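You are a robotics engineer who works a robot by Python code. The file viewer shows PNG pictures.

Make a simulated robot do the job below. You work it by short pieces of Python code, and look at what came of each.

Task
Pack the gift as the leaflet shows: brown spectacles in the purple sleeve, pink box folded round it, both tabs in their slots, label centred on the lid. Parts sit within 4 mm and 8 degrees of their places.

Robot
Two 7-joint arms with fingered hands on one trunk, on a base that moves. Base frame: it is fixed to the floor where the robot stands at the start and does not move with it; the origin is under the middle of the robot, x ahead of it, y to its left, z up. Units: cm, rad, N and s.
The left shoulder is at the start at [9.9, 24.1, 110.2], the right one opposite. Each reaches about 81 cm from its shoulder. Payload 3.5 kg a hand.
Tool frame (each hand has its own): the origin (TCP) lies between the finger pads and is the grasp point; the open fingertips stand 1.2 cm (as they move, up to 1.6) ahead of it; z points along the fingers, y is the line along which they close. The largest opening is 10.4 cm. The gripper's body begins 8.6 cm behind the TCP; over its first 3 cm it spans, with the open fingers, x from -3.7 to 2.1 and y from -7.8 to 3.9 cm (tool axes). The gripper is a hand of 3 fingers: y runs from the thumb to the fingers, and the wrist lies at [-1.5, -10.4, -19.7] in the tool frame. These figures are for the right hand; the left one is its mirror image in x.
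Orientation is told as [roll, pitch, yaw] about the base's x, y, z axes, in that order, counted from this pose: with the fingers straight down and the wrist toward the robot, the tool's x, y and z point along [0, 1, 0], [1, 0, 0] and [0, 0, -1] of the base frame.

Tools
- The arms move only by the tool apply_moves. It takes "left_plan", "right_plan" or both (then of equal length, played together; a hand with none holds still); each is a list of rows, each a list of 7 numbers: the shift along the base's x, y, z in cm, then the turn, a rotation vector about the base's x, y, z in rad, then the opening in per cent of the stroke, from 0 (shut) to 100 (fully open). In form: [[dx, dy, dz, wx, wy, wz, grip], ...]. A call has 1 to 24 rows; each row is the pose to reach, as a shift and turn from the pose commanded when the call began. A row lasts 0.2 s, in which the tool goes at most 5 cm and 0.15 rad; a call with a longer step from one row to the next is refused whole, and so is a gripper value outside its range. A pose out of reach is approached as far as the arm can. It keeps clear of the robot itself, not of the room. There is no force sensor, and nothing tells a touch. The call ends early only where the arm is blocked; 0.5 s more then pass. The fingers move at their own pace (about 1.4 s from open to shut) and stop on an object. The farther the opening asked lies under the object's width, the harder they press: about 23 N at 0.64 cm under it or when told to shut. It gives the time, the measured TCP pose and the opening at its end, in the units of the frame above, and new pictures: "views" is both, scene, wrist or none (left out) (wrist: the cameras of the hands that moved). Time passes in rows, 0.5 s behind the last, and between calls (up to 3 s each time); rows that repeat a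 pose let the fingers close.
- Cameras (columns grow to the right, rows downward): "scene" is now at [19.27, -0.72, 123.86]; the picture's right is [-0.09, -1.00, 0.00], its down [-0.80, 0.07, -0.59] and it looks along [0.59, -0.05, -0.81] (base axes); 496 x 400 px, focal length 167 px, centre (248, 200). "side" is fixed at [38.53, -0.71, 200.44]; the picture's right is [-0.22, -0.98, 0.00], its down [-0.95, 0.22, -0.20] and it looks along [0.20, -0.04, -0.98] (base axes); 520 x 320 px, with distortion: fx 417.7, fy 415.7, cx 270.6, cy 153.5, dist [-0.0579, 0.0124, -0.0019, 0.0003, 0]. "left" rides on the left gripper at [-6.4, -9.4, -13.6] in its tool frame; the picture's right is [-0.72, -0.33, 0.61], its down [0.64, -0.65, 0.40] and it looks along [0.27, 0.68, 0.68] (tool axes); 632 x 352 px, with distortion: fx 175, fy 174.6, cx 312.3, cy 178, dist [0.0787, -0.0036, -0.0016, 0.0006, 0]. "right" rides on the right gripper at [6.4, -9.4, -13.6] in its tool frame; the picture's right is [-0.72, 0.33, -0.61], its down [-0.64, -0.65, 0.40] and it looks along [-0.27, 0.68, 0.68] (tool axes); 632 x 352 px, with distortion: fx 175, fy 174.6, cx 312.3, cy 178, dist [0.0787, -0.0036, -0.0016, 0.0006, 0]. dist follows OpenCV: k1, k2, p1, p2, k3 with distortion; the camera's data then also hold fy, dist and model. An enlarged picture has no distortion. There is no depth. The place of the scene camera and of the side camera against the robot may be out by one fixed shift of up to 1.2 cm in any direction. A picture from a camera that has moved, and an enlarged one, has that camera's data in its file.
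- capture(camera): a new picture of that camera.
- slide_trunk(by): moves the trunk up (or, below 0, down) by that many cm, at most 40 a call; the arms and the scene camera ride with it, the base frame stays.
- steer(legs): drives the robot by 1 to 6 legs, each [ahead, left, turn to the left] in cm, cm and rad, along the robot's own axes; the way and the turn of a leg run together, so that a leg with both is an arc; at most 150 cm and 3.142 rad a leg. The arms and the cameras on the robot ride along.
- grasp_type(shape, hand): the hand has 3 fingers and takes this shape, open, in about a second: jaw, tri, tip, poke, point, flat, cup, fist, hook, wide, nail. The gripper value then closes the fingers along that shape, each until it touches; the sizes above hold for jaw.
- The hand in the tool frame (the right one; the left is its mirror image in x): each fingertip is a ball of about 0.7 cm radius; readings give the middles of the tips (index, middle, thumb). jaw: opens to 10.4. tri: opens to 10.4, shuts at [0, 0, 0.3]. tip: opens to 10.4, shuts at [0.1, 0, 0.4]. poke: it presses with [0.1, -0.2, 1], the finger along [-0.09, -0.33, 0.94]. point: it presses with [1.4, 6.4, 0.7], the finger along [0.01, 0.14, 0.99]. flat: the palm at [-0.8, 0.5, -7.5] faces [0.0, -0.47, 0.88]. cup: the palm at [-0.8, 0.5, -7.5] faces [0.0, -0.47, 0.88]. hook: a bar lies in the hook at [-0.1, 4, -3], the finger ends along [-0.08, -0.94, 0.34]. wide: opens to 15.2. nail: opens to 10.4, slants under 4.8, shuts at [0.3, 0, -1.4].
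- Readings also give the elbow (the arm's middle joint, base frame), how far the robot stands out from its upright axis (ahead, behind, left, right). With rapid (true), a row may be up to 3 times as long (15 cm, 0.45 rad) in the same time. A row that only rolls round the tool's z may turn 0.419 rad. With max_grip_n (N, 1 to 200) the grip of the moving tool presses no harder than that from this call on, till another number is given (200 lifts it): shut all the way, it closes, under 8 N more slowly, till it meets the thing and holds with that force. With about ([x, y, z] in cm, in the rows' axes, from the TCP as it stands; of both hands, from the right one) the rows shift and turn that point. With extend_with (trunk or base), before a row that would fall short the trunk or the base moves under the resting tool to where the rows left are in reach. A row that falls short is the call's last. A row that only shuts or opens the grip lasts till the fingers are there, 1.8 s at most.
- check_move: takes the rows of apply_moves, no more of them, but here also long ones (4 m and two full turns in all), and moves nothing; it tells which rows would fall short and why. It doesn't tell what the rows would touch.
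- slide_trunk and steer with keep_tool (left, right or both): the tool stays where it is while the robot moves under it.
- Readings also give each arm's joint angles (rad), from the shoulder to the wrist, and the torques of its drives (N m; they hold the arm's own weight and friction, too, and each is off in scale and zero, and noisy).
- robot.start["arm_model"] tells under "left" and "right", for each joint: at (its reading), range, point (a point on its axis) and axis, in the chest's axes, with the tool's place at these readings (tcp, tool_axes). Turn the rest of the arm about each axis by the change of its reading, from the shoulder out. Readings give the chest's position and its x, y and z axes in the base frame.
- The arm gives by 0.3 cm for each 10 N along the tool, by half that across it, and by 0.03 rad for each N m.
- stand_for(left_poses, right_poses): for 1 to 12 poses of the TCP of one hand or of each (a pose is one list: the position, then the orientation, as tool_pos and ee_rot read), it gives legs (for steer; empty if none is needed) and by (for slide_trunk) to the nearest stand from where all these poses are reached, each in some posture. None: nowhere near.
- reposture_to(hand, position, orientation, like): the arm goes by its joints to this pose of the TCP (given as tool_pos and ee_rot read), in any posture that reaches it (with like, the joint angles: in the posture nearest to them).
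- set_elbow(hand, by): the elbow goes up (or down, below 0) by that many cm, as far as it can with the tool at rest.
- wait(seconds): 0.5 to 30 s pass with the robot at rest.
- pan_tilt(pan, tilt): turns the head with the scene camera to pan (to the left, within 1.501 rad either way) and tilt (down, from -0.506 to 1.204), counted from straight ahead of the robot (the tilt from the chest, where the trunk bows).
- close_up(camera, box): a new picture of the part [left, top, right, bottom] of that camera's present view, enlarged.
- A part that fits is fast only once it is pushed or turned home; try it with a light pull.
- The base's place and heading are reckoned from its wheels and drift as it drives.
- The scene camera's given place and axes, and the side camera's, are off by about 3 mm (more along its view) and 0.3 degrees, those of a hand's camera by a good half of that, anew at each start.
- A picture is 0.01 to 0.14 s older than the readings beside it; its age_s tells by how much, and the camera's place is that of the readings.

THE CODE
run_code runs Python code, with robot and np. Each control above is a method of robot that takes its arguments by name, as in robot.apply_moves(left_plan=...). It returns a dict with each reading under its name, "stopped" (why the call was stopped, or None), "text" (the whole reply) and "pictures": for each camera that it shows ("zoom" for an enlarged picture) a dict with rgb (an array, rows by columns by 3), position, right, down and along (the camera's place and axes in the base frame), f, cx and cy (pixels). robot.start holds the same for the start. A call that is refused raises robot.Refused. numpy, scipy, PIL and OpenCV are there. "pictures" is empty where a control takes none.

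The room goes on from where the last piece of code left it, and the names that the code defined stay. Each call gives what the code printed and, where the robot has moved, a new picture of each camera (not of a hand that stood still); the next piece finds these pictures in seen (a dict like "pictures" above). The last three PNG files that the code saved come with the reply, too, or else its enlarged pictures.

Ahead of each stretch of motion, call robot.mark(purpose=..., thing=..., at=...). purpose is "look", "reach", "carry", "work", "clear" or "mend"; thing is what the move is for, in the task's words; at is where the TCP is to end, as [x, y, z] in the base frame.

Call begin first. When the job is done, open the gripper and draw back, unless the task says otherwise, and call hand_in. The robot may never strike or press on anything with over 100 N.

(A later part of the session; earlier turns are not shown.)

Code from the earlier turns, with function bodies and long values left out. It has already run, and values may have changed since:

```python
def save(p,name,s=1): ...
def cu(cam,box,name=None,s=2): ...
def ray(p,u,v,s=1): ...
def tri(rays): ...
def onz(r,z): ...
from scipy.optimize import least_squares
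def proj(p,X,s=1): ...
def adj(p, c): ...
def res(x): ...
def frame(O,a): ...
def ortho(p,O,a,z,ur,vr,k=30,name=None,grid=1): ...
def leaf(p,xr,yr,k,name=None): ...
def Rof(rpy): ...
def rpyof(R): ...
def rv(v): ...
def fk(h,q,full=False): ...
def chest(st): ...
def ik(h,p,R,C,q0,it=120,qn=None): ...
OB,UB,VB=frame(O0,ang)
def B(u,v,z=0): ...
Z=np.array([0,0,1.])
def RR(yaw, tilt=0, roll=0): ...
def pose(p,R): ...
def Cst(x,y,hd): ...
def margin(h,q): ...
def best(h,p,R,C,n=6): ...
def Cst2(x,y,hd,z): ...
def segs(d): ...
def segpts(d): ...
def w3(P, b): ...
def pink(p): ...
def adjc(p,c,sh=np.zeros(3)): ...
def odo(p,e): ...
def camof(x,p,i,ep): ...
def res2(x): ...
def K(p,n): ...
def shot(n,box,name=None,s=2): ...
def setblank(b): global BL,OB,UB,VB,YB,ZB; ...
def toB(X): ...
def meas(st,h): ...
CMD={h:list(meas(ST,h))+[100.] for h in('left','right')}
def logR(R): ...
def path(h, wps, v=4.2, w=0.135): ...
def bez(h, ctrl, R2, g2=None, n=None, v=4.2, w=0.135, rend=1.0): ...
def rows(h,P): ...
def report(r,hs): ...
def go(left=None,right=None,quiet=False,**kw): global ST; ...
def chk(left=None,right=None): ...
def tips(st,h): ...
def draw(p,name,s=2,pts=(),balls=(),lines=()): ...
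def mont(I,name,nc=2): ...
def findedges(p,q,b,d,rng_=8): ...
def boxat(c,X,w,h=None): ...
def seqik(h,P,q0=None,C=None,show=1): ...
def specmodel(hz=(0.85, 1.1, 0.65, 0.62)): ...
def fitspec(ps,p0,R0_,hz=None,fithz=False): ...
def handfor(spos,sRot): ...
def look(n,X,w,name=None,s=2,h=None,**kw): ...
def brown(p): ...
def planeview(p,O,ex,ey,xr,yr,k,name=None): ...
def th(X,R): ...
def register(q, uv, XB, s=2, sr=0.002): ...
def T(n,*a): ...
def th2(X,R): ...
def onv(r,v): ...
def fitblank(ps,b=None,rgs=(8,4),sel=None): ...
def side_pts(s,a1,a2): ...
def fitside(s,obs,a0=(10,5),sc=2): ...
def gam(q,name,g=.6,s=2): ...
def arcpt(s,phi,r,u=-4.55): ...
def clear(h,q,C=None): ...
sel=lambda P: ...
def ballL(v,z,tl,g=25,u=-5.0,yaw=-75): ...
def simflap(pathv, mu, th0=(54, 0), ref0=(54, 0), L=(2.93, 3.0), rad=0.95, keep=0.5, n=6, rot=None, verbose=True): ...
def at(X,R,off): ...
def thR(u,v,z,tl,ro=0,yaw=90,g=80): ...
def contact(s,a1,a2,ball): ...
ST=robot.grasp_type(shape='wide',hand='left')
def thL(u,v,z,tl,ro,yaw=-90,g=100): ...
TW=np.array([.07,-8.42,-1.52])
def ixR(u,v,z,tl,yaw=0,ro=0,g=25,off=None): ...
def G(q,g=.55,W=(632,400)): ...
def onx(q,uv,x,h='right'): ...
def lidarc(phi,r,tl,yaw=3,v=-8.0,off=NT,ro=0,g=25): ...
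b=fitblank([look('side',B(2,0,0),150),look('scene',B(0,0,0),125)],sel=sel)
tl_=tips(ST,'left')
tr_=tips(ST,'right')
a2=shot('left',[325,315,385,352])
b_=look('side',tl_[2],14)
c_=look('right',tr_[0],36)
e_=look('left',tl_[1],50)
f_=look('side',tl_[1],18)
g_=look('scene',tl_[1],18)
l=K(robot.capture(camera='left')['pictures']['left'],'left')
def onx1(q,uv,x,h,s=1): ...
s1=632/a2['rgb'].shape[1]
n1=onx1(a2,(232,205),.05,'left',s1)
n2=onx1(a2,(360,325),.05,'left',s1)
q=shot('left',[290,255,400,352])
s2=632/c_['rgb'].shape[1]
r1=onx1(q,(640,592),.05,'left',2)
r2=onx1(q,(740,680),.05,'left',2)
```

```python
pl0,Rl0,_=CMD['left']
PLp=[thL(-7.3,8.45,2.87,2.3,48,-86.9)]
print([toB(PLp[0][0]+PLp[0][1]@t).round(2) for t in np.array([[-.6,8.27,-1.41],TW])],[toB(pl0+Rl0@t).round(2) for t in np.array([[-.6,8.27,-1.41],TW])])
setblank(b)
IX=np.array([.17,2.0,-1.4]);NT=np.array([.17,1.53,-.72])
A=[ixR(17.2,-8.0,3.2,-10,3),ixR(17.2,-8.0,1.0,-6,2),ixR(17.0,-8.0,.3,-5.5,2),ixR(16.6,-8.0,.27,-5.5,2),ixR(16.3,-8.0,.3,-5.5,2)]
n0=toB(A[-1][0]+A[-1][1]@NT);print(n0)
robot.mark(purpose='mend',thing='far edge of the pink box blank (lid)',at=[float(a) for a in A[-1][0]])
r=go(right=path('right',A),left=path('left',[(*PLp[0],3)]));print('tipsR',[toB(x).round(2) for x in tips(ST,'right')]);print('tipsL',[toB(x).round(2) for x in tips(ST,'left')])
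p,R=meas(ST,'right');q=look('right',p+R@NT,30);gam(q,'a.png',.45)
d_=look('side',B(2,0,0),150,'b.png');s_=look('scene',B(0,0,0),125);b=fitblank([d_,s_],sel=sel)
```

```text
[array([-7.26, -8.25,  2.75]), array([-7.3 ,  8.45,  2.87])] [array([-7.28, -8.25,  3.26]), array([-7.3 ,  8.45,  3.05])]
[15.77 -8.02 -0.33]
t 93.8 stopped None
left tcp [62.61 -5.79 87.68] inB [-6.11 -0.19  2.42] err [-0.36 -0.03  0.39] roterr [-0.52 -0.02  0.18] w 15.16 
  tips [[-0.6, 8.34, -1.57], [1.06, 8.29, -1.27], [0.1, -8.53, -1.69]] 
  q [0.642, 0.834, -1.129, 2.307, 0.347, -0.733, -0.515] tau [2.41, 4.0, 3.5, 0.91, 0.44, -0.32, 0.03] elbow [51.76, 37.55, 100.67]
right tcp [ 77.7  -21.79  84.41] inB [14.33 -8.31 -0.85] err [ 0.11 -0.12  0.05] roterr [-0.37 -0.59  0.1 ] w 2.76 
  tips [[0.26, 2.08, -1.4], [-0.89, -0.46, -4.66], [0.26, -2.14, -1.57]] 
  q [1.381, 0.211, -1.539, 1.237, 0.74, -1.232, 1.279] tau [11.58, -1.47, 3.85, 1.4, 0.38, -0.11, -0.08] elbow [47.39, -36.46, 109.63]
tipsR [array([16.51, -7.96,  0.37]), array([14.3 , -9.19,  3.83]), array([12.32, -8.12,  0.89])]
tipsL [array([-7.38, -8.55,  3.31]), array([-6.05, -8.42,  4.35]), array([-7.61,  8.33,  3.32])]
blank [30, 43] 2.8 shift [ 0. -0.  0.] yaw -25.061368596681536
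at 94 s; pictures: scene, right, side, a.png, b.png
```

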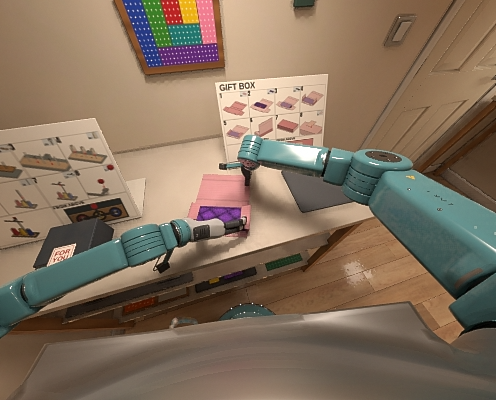

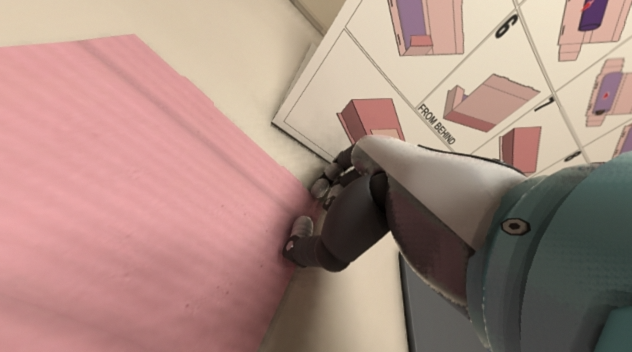

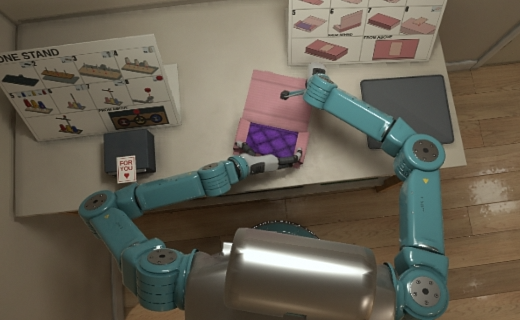

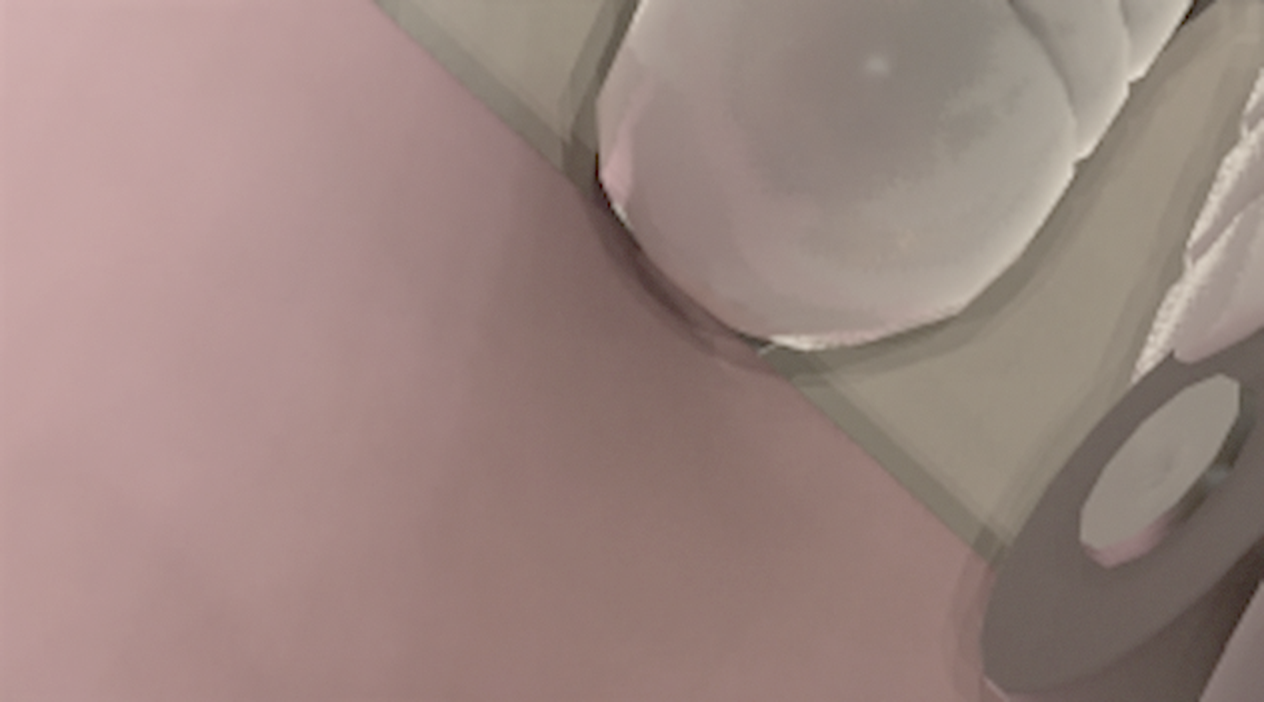

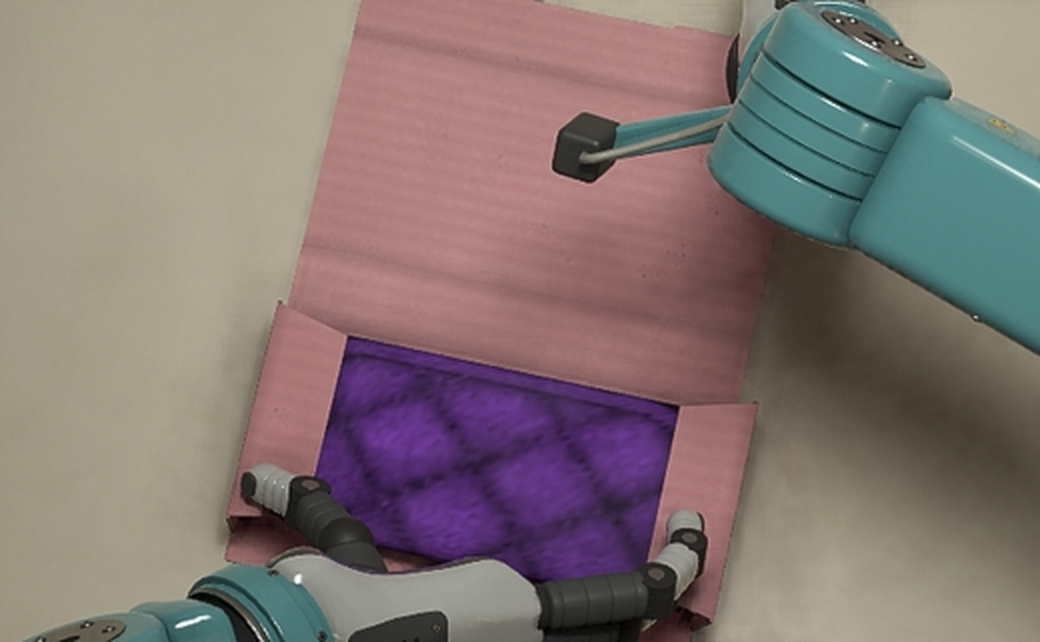

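```python
HZ=-.3
Bp=[lidarc(ph,n0[0]-d,tl,2,off=NT) for ph,d,tl in [(1,.05,-5.5),(3.5,.12,-6),(7,.22,-8),(12,.33,-10),(18,.45,-11),(24,.55,-12),(30,.63,-12)]]
robot.mark(purpose='work',thing='back wall and lid of the pink box (fold up)',at=[float(a) for a in Bp[-1][0]])
r=go(right=path('right',Bp));print('tipsR',[toB(x).round(2) for x in tips(ST,'right')]);print('tipsL',[toB(x).round(2) for x in tips(ST,'left')])
d_=look('side',B(2,0,0),150,'a.png');s_=look('scene',B(3,-2,2),120,'b.png')
p,R=meas(ST,'right');q=look('right',p+R@NT,110);gam(q,'c.png',.6)
```

```text
t 95.8 stopped None
right tcp [ 75.16 -20.71  92.37] inB [11.57 -8.4   7.11] err [ 0.02 -0.2   0.23] roterr [-0.44 -0.46 -0.66] w 2.65 
  tips [[0.24, 1.92, -1.49], [-0.89, -0.46, -4.66], [0.26, -2.14, -1.57]] 
  q [1.506, 0.246, -1.454, 1.367, 0.941, -1.45, 1.244] tau [12.36, -3.31, 4.74, 2.79, 0.96, 0.23, -0.01] elbow [47.62, -37.97, 113.59]
tipsR [array([13.74, -8.11,  8.19]), array([12.06, -9.26, 11.77]), array([ 9.78, -8.18,  9.07])]
tipsL [array([-7.36, -8.46,  3.33]), array([-6.03, -8.44,  4.44]), array([-7.51,  8.32,  3.42])]
at 96 s; pictures: scene, right, side, a.png, b.png, c.png
```

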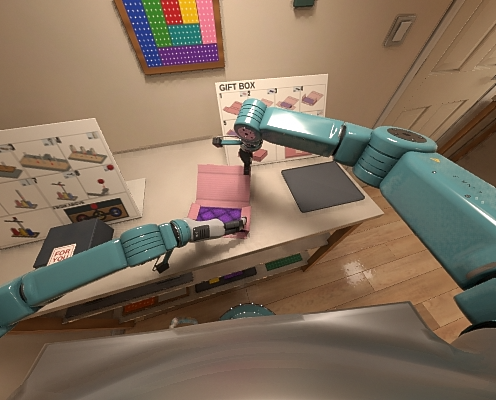

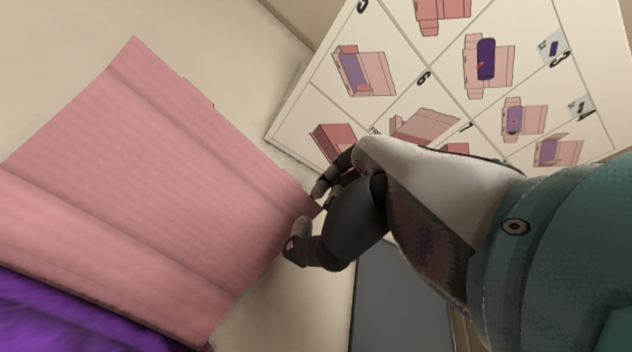

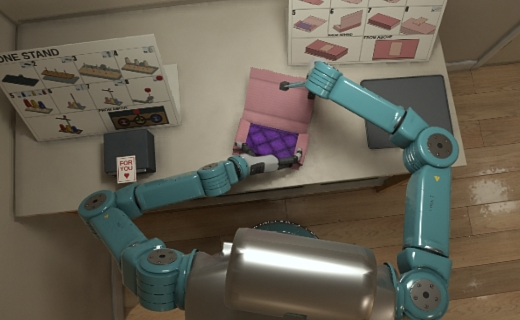

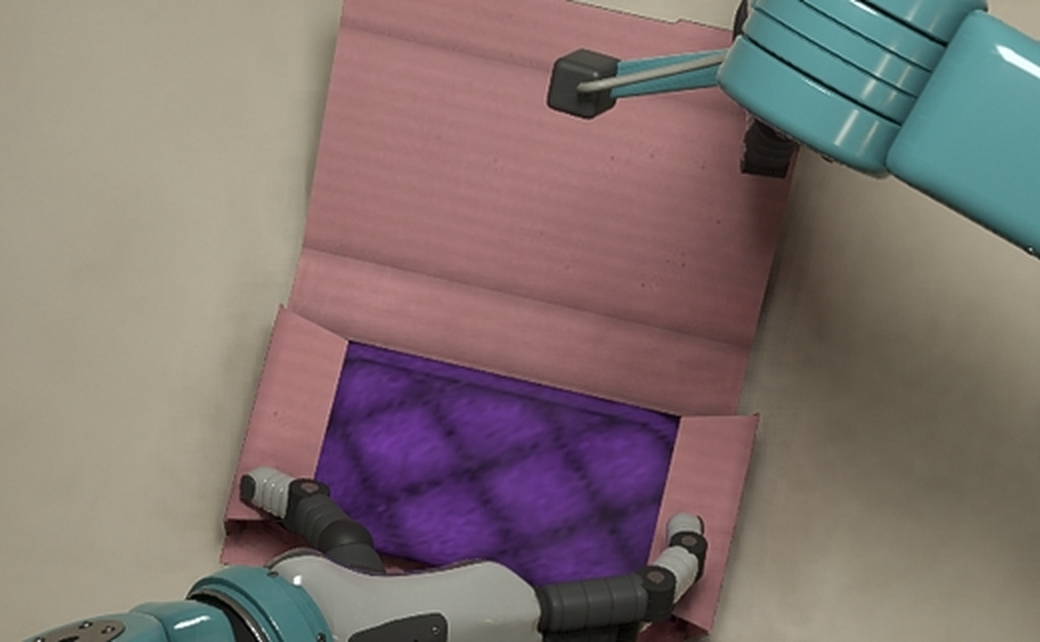

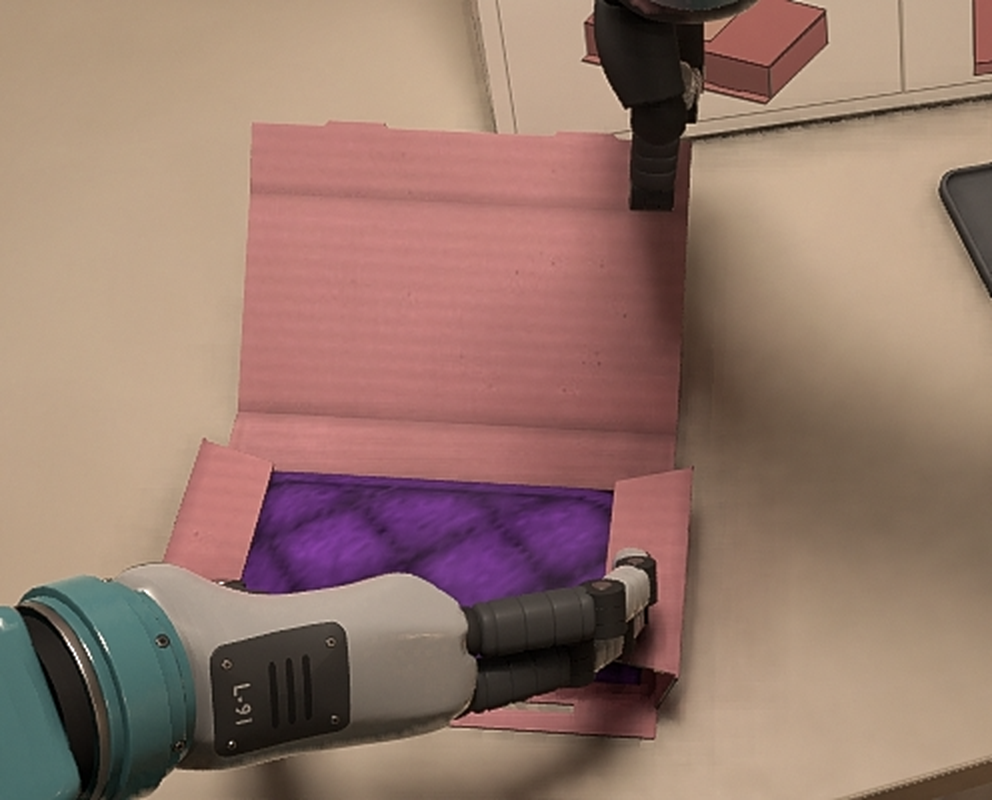

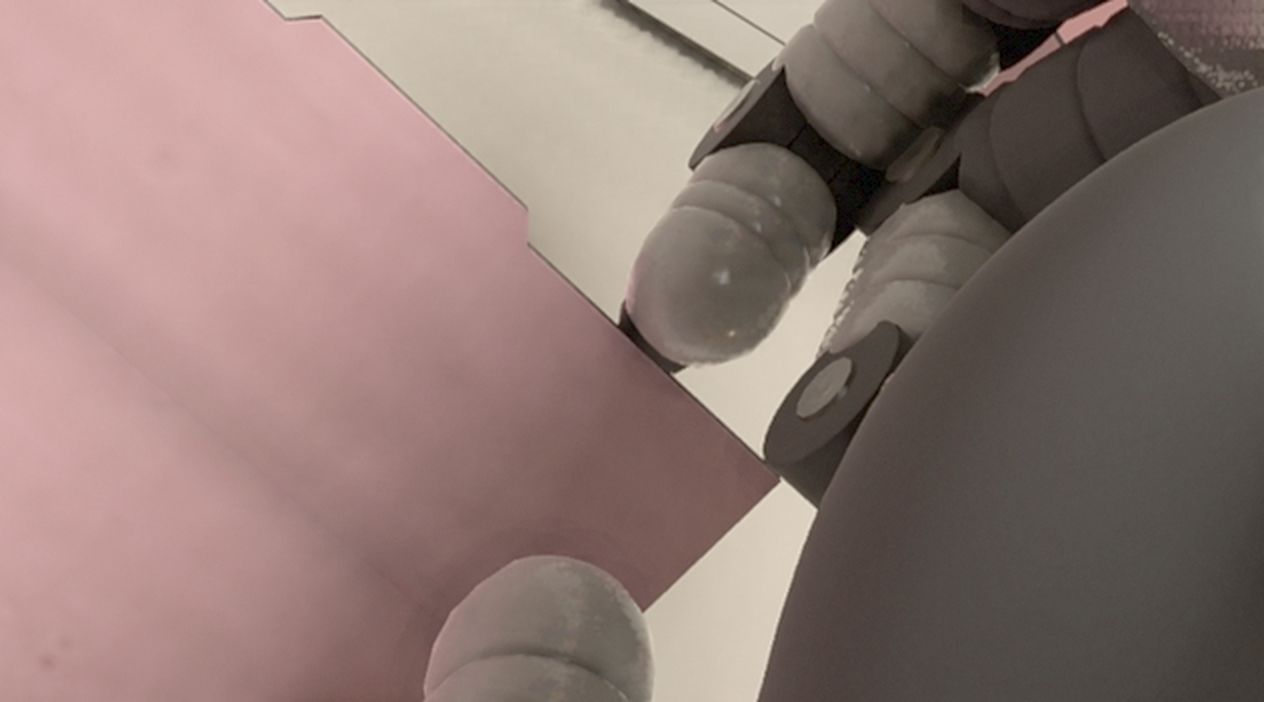

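```python
LB,LL,LF=3.3,9.7,3.0
def chain(ab,al,af):
    a=np.radians(np.cumsum([ab,al,af]));d=np.c_[np.cos(a),np.sin(a)];return np.cumsum(np.r_[[[0,0]],d*np.array([LB,LL,LF])[:,None]],0)
def boxpts(x):
    # x: du,dv,dyaw,ab,al,af,l1,l2,r1,r2
    c=chain(*x[3:6]);P={}
    for s,n in((1,'L'),(-1,'R')):
        for i,k in enumerate(['h0','h1','h2','tip']): P[n+k]=(c[i,0],s*9.6,c[i,1])
        for k,v in side_pts(s,*(x[6:8] if s>0 else x[8:10])).items(): P[n+k]=v
        for k,(u,v) in dict(s1=(-9.7,3.5),s2=(-9.7,6.5),s3=(-9.3,3.5),s4=(-9.3,6.5)).items(): P[n+k]=(u,s*v,0)
    ca,sa=np.cos(np.radians(x[2])),np.sin(np.radians(x[2]))
    return {k:B(x[0]+ca*u-sa*v,x[1]+sa*u+ca*v,z) for k,(u,v,z) in P.items()}
def fitbox(obs,x0,sc=2,wt=None):
    x0=np.array(x0,float)
    def f(x):
        P=boxpts(x[:10]);r=[]
        for j,(q,d) in enumerate(obs):
            qq=adj(q,np.r_[x[10+3*j:13+3*j],0,0,0])
            for k,uv in d.items(): r+=list((proj(qq,P[k],sc)[0]-uv)/2.5)
        return np.r_[r,x[10:]/.07,(x[3:10]-x0[3:])/40,(x[:3]-x0[:3])/3]
    o=least_squares(f,np.r_[x0,np.zeros(3*len(obs))],loss='soft_l1');x=o.x[:10]
    print('base',x[:3].round(2),'back,lid,front',x[3:6].round(1),'L',x[6:8].round(1),'R',x[8:10].round(1),'cost',round(o.cost,1));return x
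def boxlines(x):
    P=boxpts(x);return [[P[k] for k in L] for L in (['Lbn','Lh0','Lh1','Lh2','Ltip','Rtip','Rh2','Rh1','Rh0','Rbn','Lbn'],['Lh1','Rh1'],['Lh2','Rh2'],['Lhn','Lwn','Len','Lef','Lwf','Lhf'],['Rhn','Rwn','Ren','Ref','Rwf','Rhf'],['Lwn','Lwf'],['Rwn','Rwf'],['Ls1','Ls2','Ls4','Ls3','Ls1'],['Rs1','Rs2','Rs4','Rs3','Rs1'])]
def rebase(x):
    b=BL.copy();b[:2]=B(x[0],x[1],0)[:2];b[2]+=np.radians(x[2]);setblank(b);x=np.array(x);x[:3]=0;return x
XB=fitbox([(s_,{'Ltip':(252,123),'Rtip':(692,139),'Lh2':(250,191),'Rh2':(688,212),'Lh1':(238,412),'Rh1':(676,434),'Lwf':(204,439),'Lef':(273,465),'Rwf':(693,467),'Ref':(615,479),'Rwn':(677,676),'Rbn':(654,739),'Rhn':(657,707)}),(d_,{'Lh1':(303,246),'Lh2':(341,24),'Rh1':(750,350),'Lwf':(281,305),'Lef':(349,340),'Rwf':(758,415),'Ref':(679,417),'Lwn':(225,521),'Lbn':(221,560)}),(q,{'Rtip':(779,481)})],[0,0,0,15,20,5,90,90,82,100])
draw(s_,'b.png',2,lines=boxlines(XB));print(chain(*XB[3:6]));print(toB(tips(ST,'right')[0]))
```

```text
base [-0.3  -0.02 -0.95] back,lid,front [ 4.1 31.7  4.8] L [93.  95.5] R [ 75. 107.] cost 4.2
[[ 0.    0.  ]
 [ 3.29  0.24]
 [11.15  5.92]
 [13.43  7.87]]
[13.74 -8.11  8.19]
at 96 s; pictures: b.png
```

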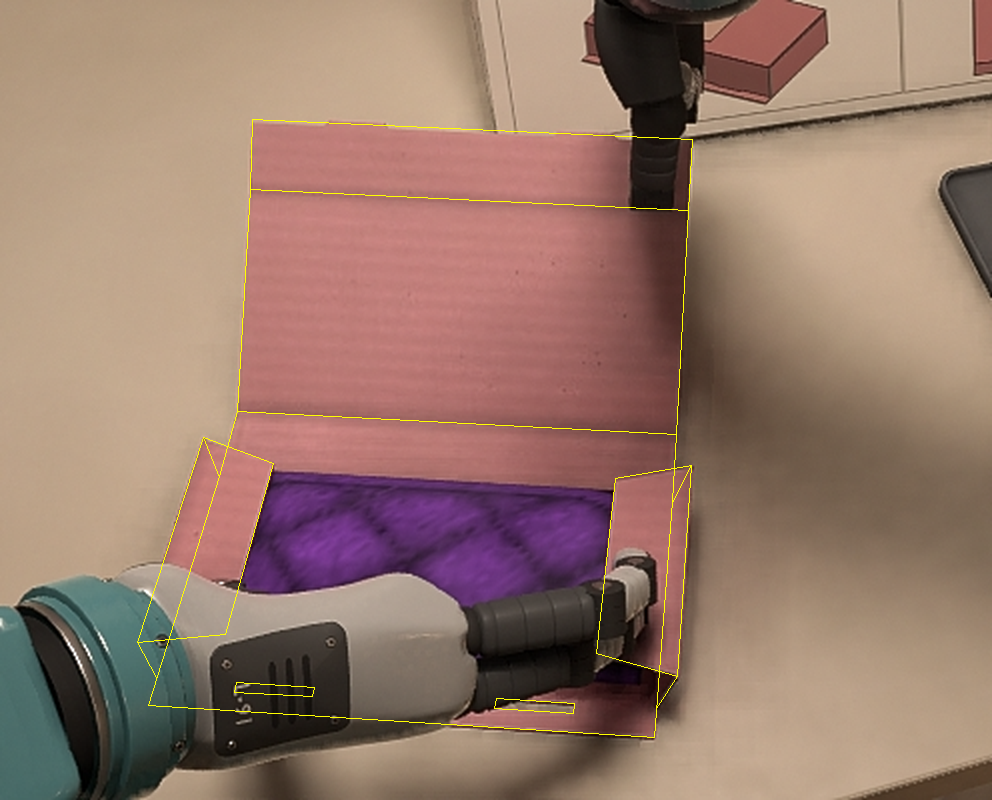

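```python
XB=rebase(XB)
pc,Rc,_=CMD['right'];n1=toB(pc+Rc@NT);r1=np.hypot(n1[0],n1[2]-HZ);ph1=np.degrees(np.arctan2(n1[2]-HZ,n1[0]));print(n1,r1,ph1)
P1=[lidarc(ph1+dp,r1-d,tl,3,v=n1[1],off=NT) for dp,d,tl in [(6,.07,-9),(13,.16,-5),(20,.27,0)]]
IO=np.array([0,4.84,.54])
def rod(u,v,z,yaw,ro,tl=0,g=80): return ixR(u,v,z,tl,yaw,ro,g,IO)
pe,Re,_=rod(10.3,-11.6,2.0,25,48)
save=list(CMD['right']);CMD['right']=list(P1[-1]);p1_=P1[-1][0]
P2=bez('right',[p1_+UB*1.5+Z*2.5,B(8,-15,14),pe+Z*4,pe],Re,80,n=8,rend=.85)
CMD['right']=save
chk(right=P1+P2)
for p,R,g in P2: print(round(g),toB(p+R@np.array([0,np.interp(g,[25,47,80],[2,3.13,4.84]),np.interp(g,[47,80],[-1.4,.54])])).round(1),toB(p+R@np.array([0,-np.interp(g,[25,47,80],[2,3.13,4.9]),np.interp(g,[47,80],[-1.4,.3])])).round(1))
def sweep(ab,al,d=7.5,r=.8):
    c=chain(ab,al,0)[1];f=np.radians(ab+al);return c+d*np.array([np.cos(f),np.sin(f)])+r*np.array([np.sin(f),-np.cos(f)])
q=seqik('right',P1+P2,show=0)
for ab,al,yw,ro,tl in [(15,25,25,48,0),(45,30,30,45,0),(70,32,40,38,0),(90,35,50,25,0),(90,52,60,15,0),(90,90,65,10,0)]:
    u,z=sweep(ab,al);p,R,g=rod(u,-8.2,z,yw,ro,tl);q,e1,e2=ik('right',p,R,chest(ST),q);print(ab,al,round(u,1),round(z,1),q.round(2),round(e1,2),round(margin('right',q).min(),2),clear('right',q)['table'],toB(p+R@[0,-4.9,.3]).round(1))
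```

```text
[13.54 -7.75  7.27] 15.51241121362234 29.203287890426648
11 rows; every row is in reach
right fingertips at the last pose, as now bent (base frame): [[69.2, -24.4, 88.7], [66.8, -27.5, 90.1], [65.2, -24.3, 88.7]]
33 [11.4 -8.9 13.2] [ 6.6 -9.4 13.3]
41 [ 11.5 -10.7  13.3] [  5.9 -11.6  13.5]
49 [ 11.3 -12.   12.2] [  5.  -13.5  12.4]
57 [ 11.1 -12.6  10.2] [  4.  -14.7  10.5]
65 [ 10.8 -12.6   8. ] [  3.1 -15.4   8.4]
74 [ 10.6 -12.2   5.9] [  2.3 -15.8   6.2]
80 [ 10.4 -11.6   3.9] [  1.7 -15.9   4. ]
80 [ 10.3 -11.6   2. ] [  1.5 -15.9   2.2]
15 25 9.4 5.1 [ 1.17  0.83 -1.4   1.77  1.41 -0.43  0.8 ] 0.02 0.75 (8.5, 'palm') [  0.7 -12.5   5.2]
45 30 5.0 9.4 [ 1.25  0.9  -1.39  1.98  1.34 -0.55  0.91] 0.02 0.54 (13.2, 'palm') [ -3.3 -13.2   9.5]
70 32 0.4 10.6 [ 1.33  0.93 -1.41  2.09  1.4  -0.67  0.79] 0.0 0.42 (15.1, 'palm') [ -7.  -14.6  10.8]
90 35 -3.6 9.9 [ 1.41  0.89 -1.46  2.21  1.27 -0.83  0.78] 0.01 0.3 (15.5, 'palm') [ -9.8 -15.7  10.1]
90 52 -5.4 8.5 [ 1.45  0.85 -1.51  2.25  1.21 -0.9   0.65] 0.0 0.27 (14.7, 'palm') [-10.2 -16.7   8.8]
90 90 -7.5 4.1 [ 1.37  0.82 -1.59  2.27  1.01 -0.88  0.63] 0.0 0.24 (10.4, 'palm') [-11.6 -17.    4.3]
at 96 s; pictures: scene, side
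```

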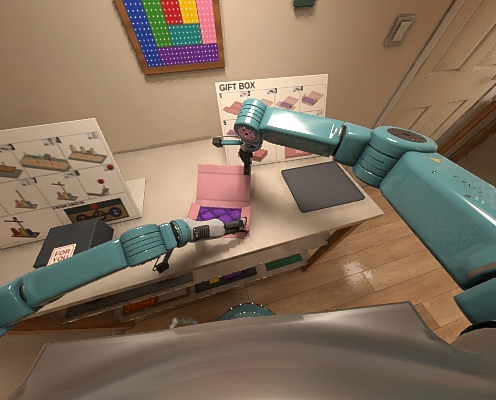

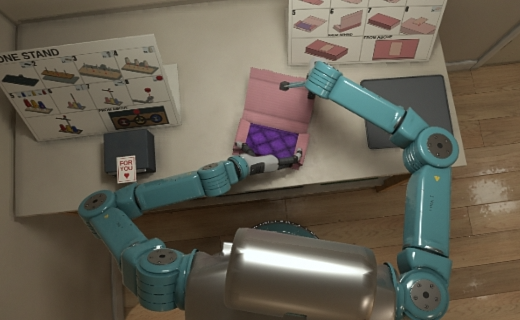

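```python
robot.mark(purpose='work',thing='back wall and lid of the pink box (fold up)',at=[float(a) for a in pe])
r=go(right=P1+P2);print('tipsR',[toB(x).round(2) for x in tips(ST,'right')]);print('tipsL',[toB(x).round(2) for x in tips(ST,'left')])
d_=look('side',B(2,0,0),150,'a.png');s_=look('scene',B(3,-2,2),120,'b.png')
w_=look('right',B(8,-7,3),300,'c.png')
```

```text
t 98.7 stopped None
right tcp [ 67.3  -23.31  87.63] inB [  6.08 -13.96   2.37] err [0.02 0.04 0.01] roterr [ 0.18 -0.12 -0.3 ] w 8.31 
  tips [[-0.03, 4.87, 0.37], [-0.89, -0.46, -4.66], [0.13, -4.92, 0.37]] 
  q [1.084, 0.857, -1.363, 1.677, 1.651, -0.394, 0.475] tau [11.3, 2.59, 5.21, 2.47, 0.09, 0.66, 0.06] elbow [32.03, -50.18, 106.87]
tipsR [array([ 10.4 , -11.69,   2.11]), array([  7.36, -17.85,   4.81]), array([  1.46, -15.69,   2.21])]
tipsL [array([-6.74, -8.61,  3.24]), array([-5.57, -8.48,  4.42]), array([-7.33,  8.13,  3.46])]
at 99 s; pictures: scene, right, side, a.png, b.png, c.png
```

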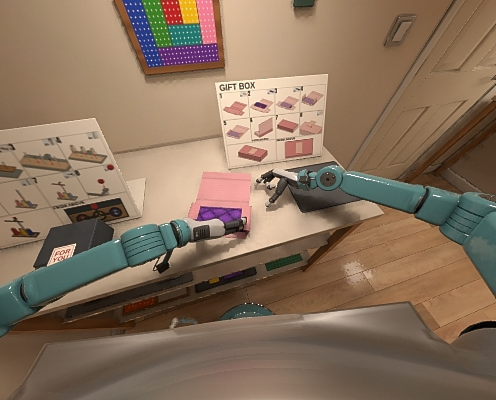

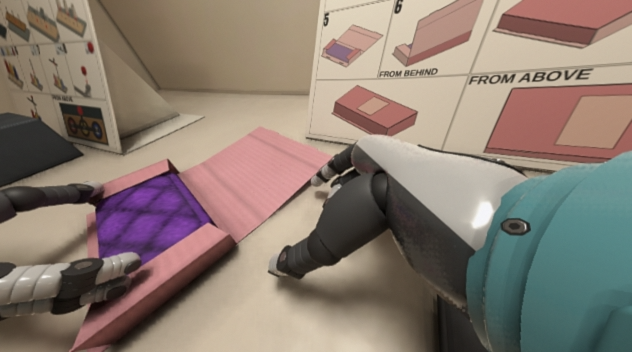

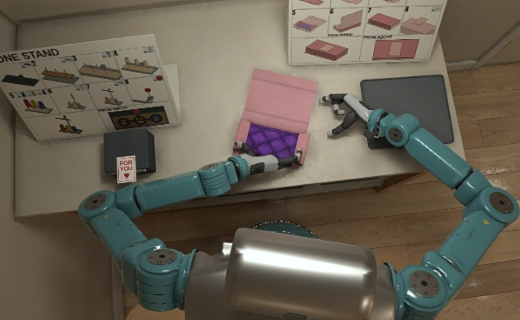

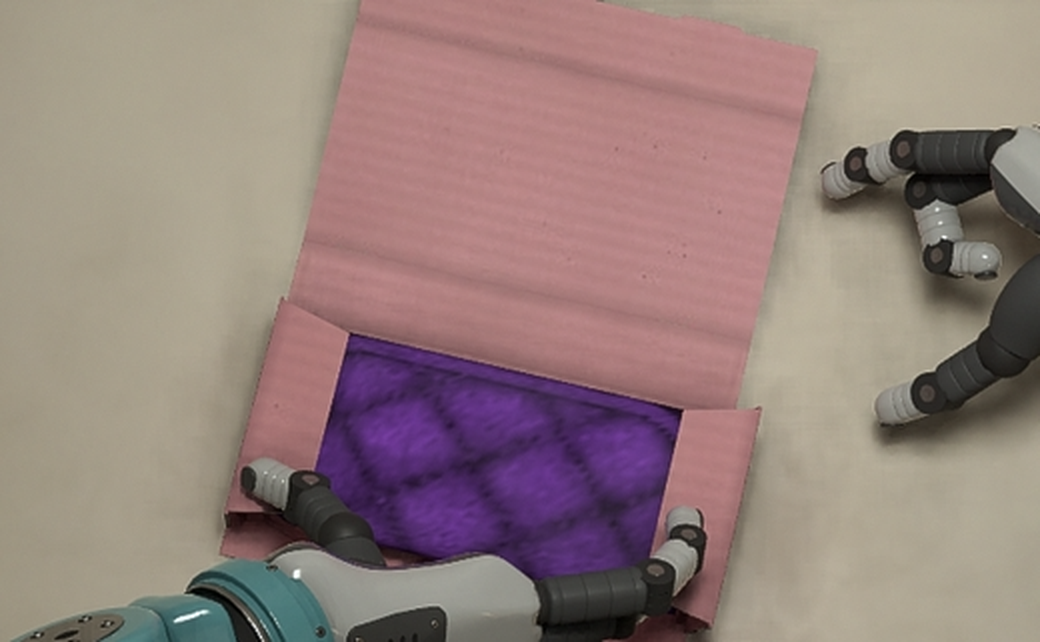

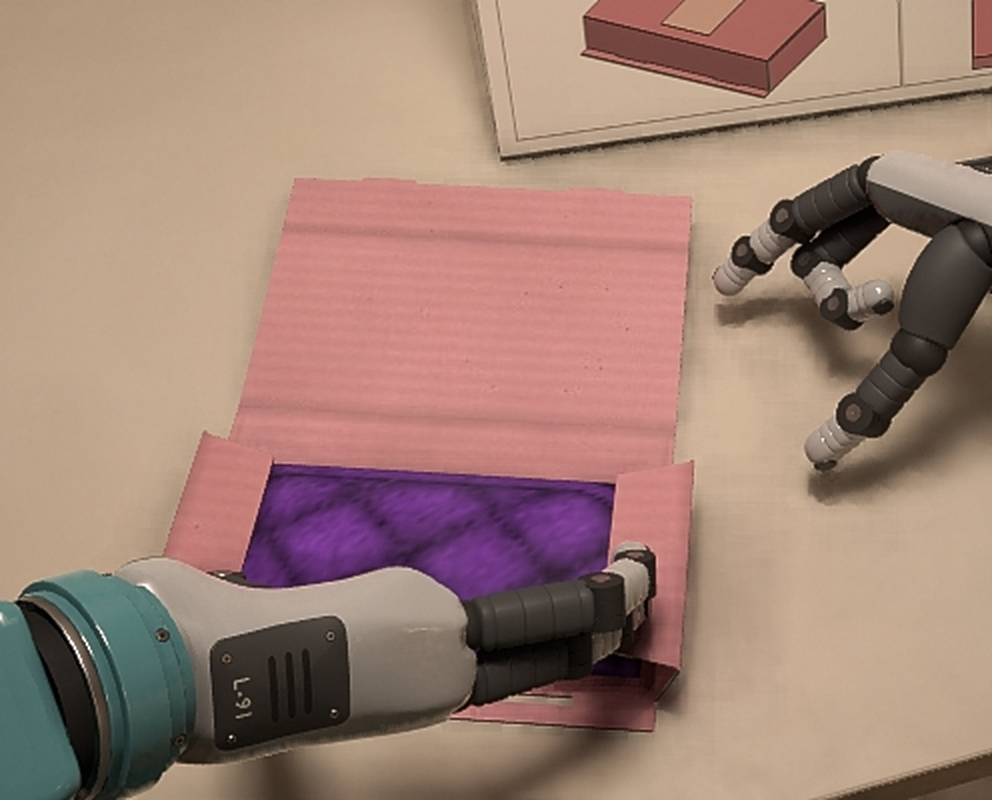

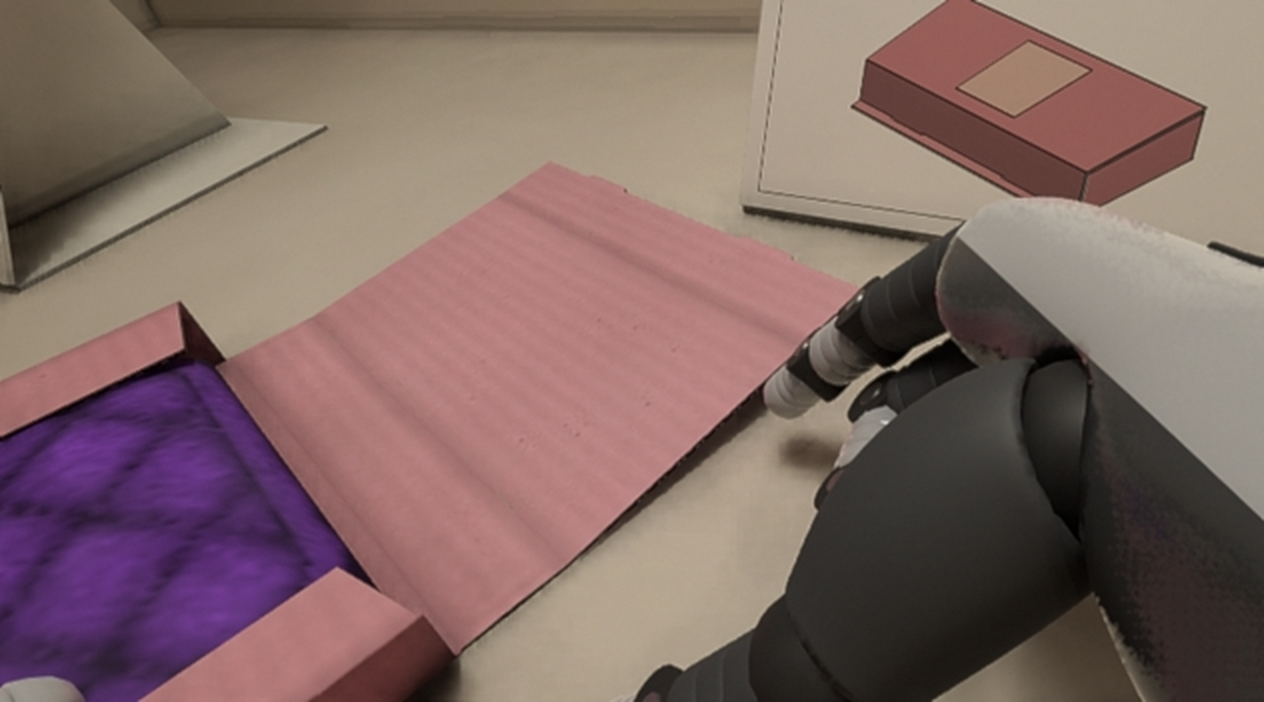

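```python
XB=fitbox([(s_,{'Ltip':(294,178),'Rtip':(692,197),'Lh2':(283,226),'Rh2':(688,250),'Lh1':(238,406),'Rh1':(675,428),'Lwf':(204,432),'Lef':(273,458),'Rwf':(693,461),'Ref':(617,473),'Rwn':(679,668),'Rbn':(654,731),'Rhn':(657,700)}),(d_,{'Lh1':(304,240),'Lh2':(356,20),'Rh1':(750,343),'Rh2':(802,121),'Rtip':(817,50),'Lwf':(282,297),'Lef':(351,333),'Rwf':(760,408),'Ref':(683,410),'Lwn':(226,513),'Lbn':(220,553)}),(w_,{'Ltip':(551,162),'Lh2':(505,194),'Lh1':(315,316),'Lh0':(222,361),'Rh0':(457,654),'Rh1':(566,565),'Lwf':(179,303),'Rwf':(423,617),'Ref':(338,568)})],[0,0,0,4,8,2,90,95,78,105])
print(chain(*XB[3:6]));draw(w_,'c.png',2,lines=boxlines(XB));
```

```text
base [ 0.02 -0.02 -0.08] back,lid,front [1.3 5.4 1.5] L [94.  95.3] R [ 72.2 110.9] cost 12.5
[[ 0.    0.  ]
 [ 3.3   0.08]
 [12.93  1.22]
 [15.9   1.65]]
at 99 s; pictures: c.png
```

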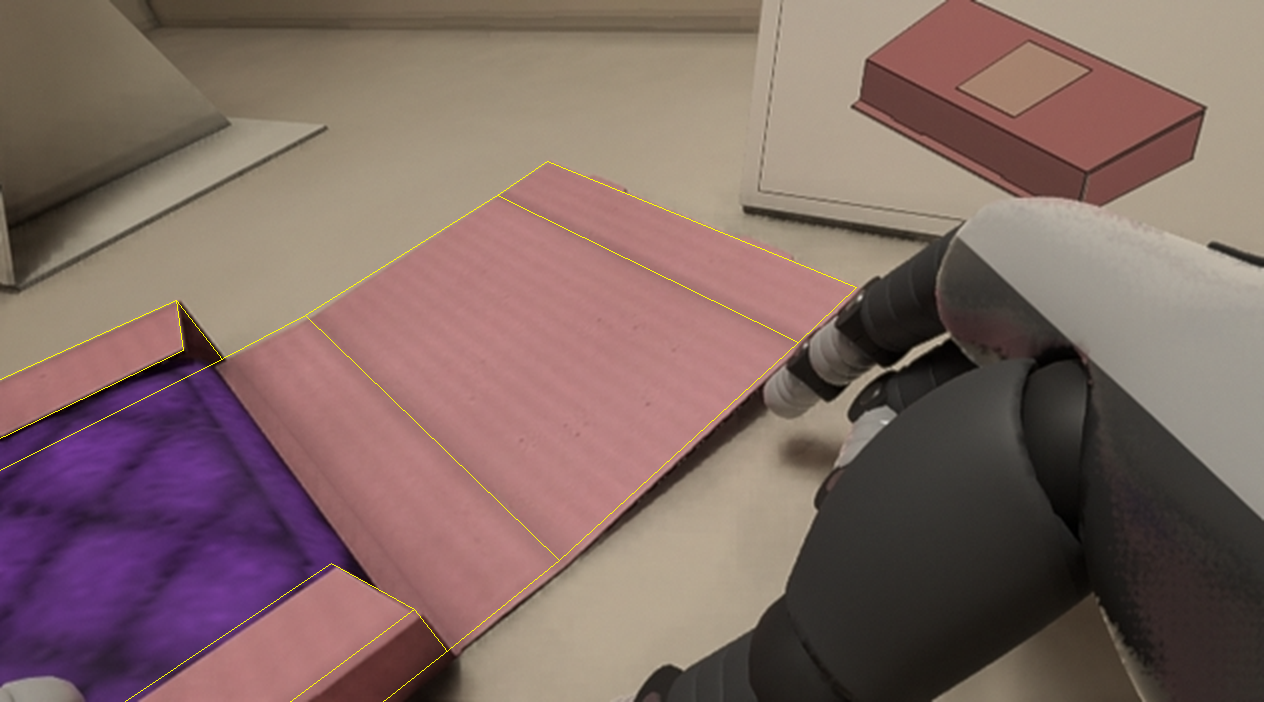

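```python
W=[(13.0,-11.5,1.2,25,48),(14.3,-10.8,.62,25,48),(14.3,-9.8,.58,25,48),(14.2,-9.0,.8,25,48),(13.9,-8.4,1.8,25,48)]
for th,rr,yw,ro in [(17,13.2,25,48),(30,12.3,27,47),(44,11.5,29,45),(58,11.0,32,42),(72,10.7,36,39),(86,10.5,41,34),(99,10.4,47,28),(111,10.3,53,22),(121,10.1,58,17)]:
    W.append((rr*np.cos(np.radians(th)),-8.2,rr*np.sin(np.radians(th)),yw,ro))
PR=path('right',[rod(*w) for w in W]);print(W[-1])
chk(right=PR)
robot.mark(purpose='work',thing='back wall and lid of the pink box (fold over)',at=[float(a) for a in PR[-1][0]])
r=go(right=PR[:6],quiet=True)
w_=look('right',B(10,-7,3),300,'c.png');s_=look('scene',B(3,-2,2),120,'b.png')
print('tipsR',[toB(x).round(2) for x in tips(ST,'right')],len(PR))
```

```text
(np.float64(-5.201884556591548), -8.2, np.float64(8.657389737091334), 58, 17)
16 rows; every row is in reach
right fingertips at the last pose, as now bent (base frame): [[59.8, -13.3, 94.0], [56.5, -18.1, 98.6], [51.4, -18.5, 94.1]]
tipsR [array([12.83, -8.36,  4.01]), array([  9.79, -14.51,   6.72]), array([  3.87, -12.54,   4.1 ])] 16
at 101 s; pictures: scene, right, side, c.png, b.png
```

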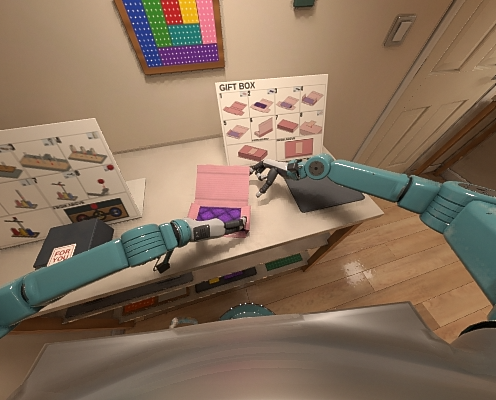

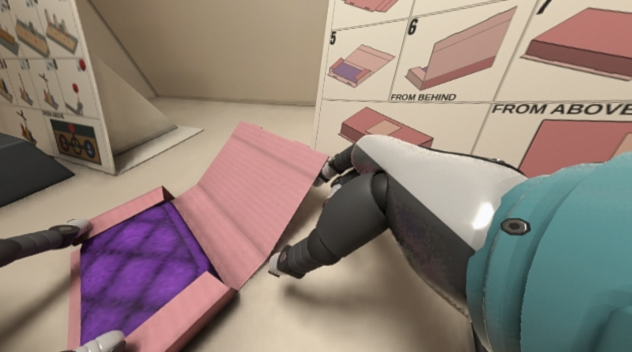

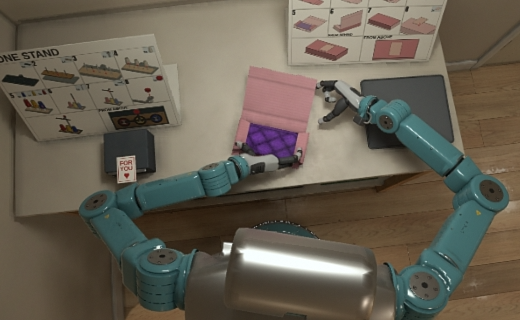

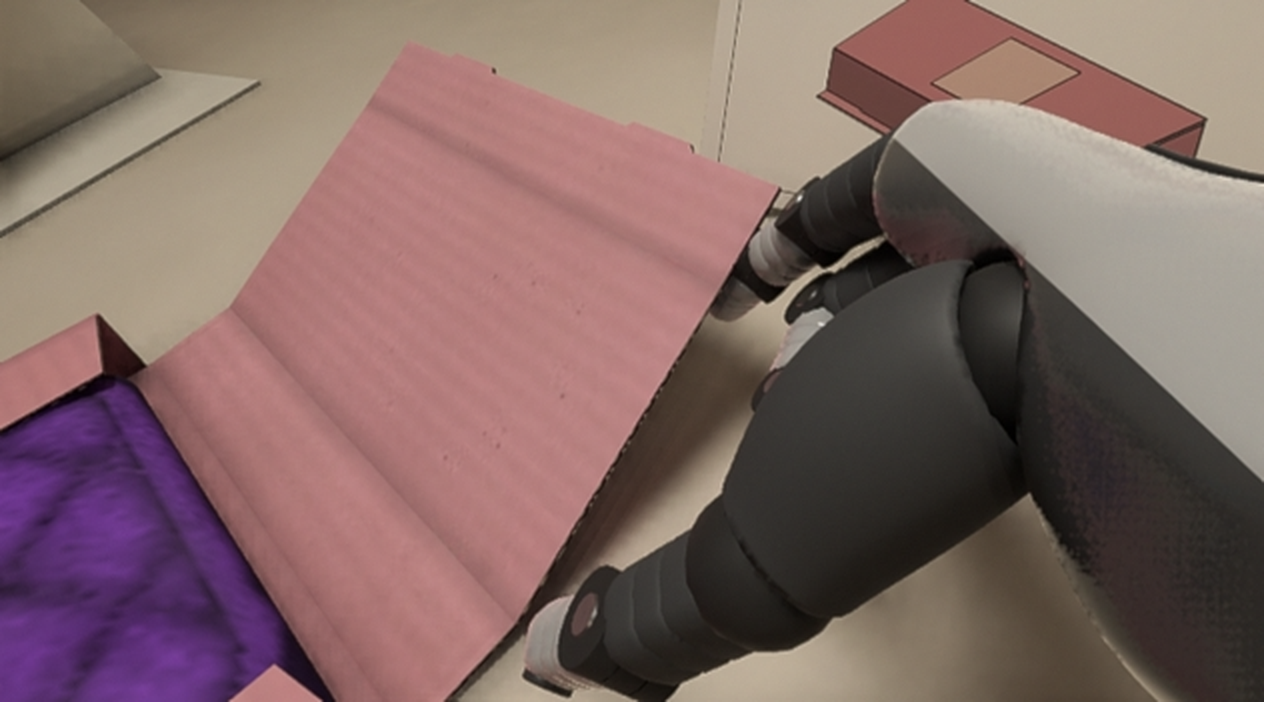

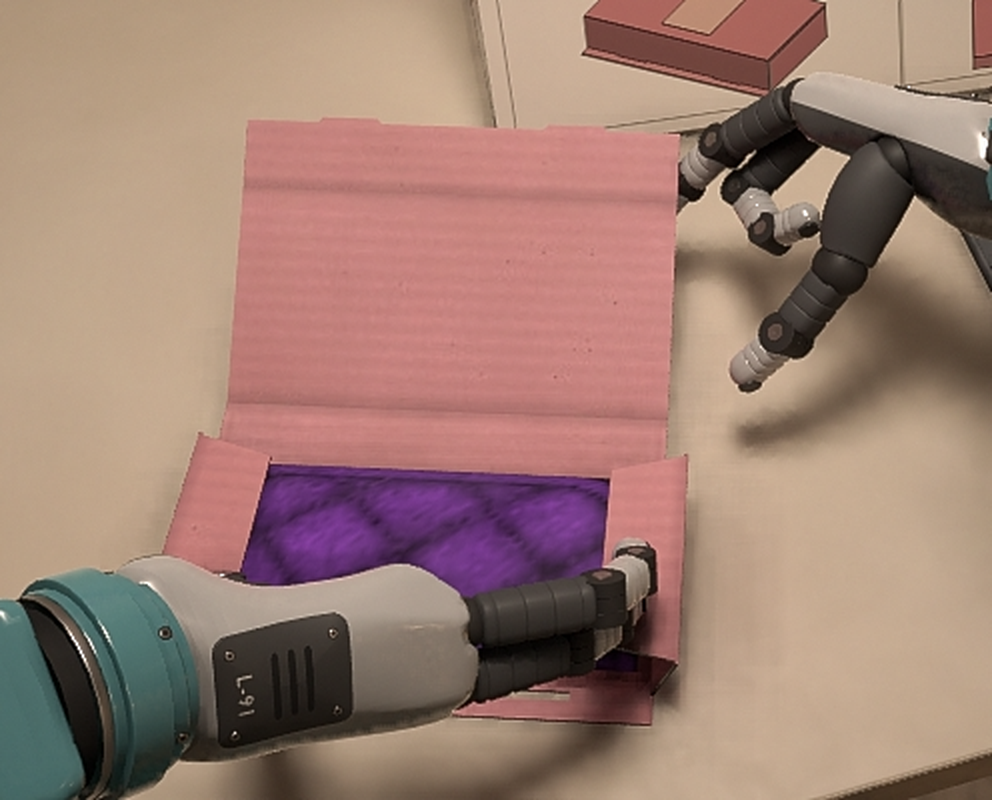

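```python
d_=look('side',B(2,0,0),150,'a.png')
XB=fitbox([(s_,{'Ltip':(247,120),'Rtip':(680,135),'Lh2':(245,187),'Rh2':(678,206),'Lh1':(228,404),'Rh1':(667,421),'Lwf':(199,434),'Lef':(271,458),'Rwf':(688,455),'Ref':(611,471),'Rwn':(676,660),'Rbn':(651,725),'Rhn':(653,694)}),(w_,{'Ltip':(406,43),'Lh2':(374,101),'Lh1':(230,308),'Lh0':(137,372),'Rtip':(779,189),'Rh1':(519,624),'Lwf':(98,315),'Ref':(273,665)})],[0,0,0,5,28,4,92,95,75,108])
print([toB(x).round(2) for x in tips(ST,'left')])
```

```text
base [0.14 0.18 1.02] back,lid,front [ 6.2 23.2  7.2] L [96.5 92.6] R [ 72.6 111.9] cost 13.4
[array([-6.73, -8.39,  3.21]), array([-5.56, -8.49,  4.33]), array([-7.51,  8.15,  3.32])]
at 101 s; pictures: a.png
```

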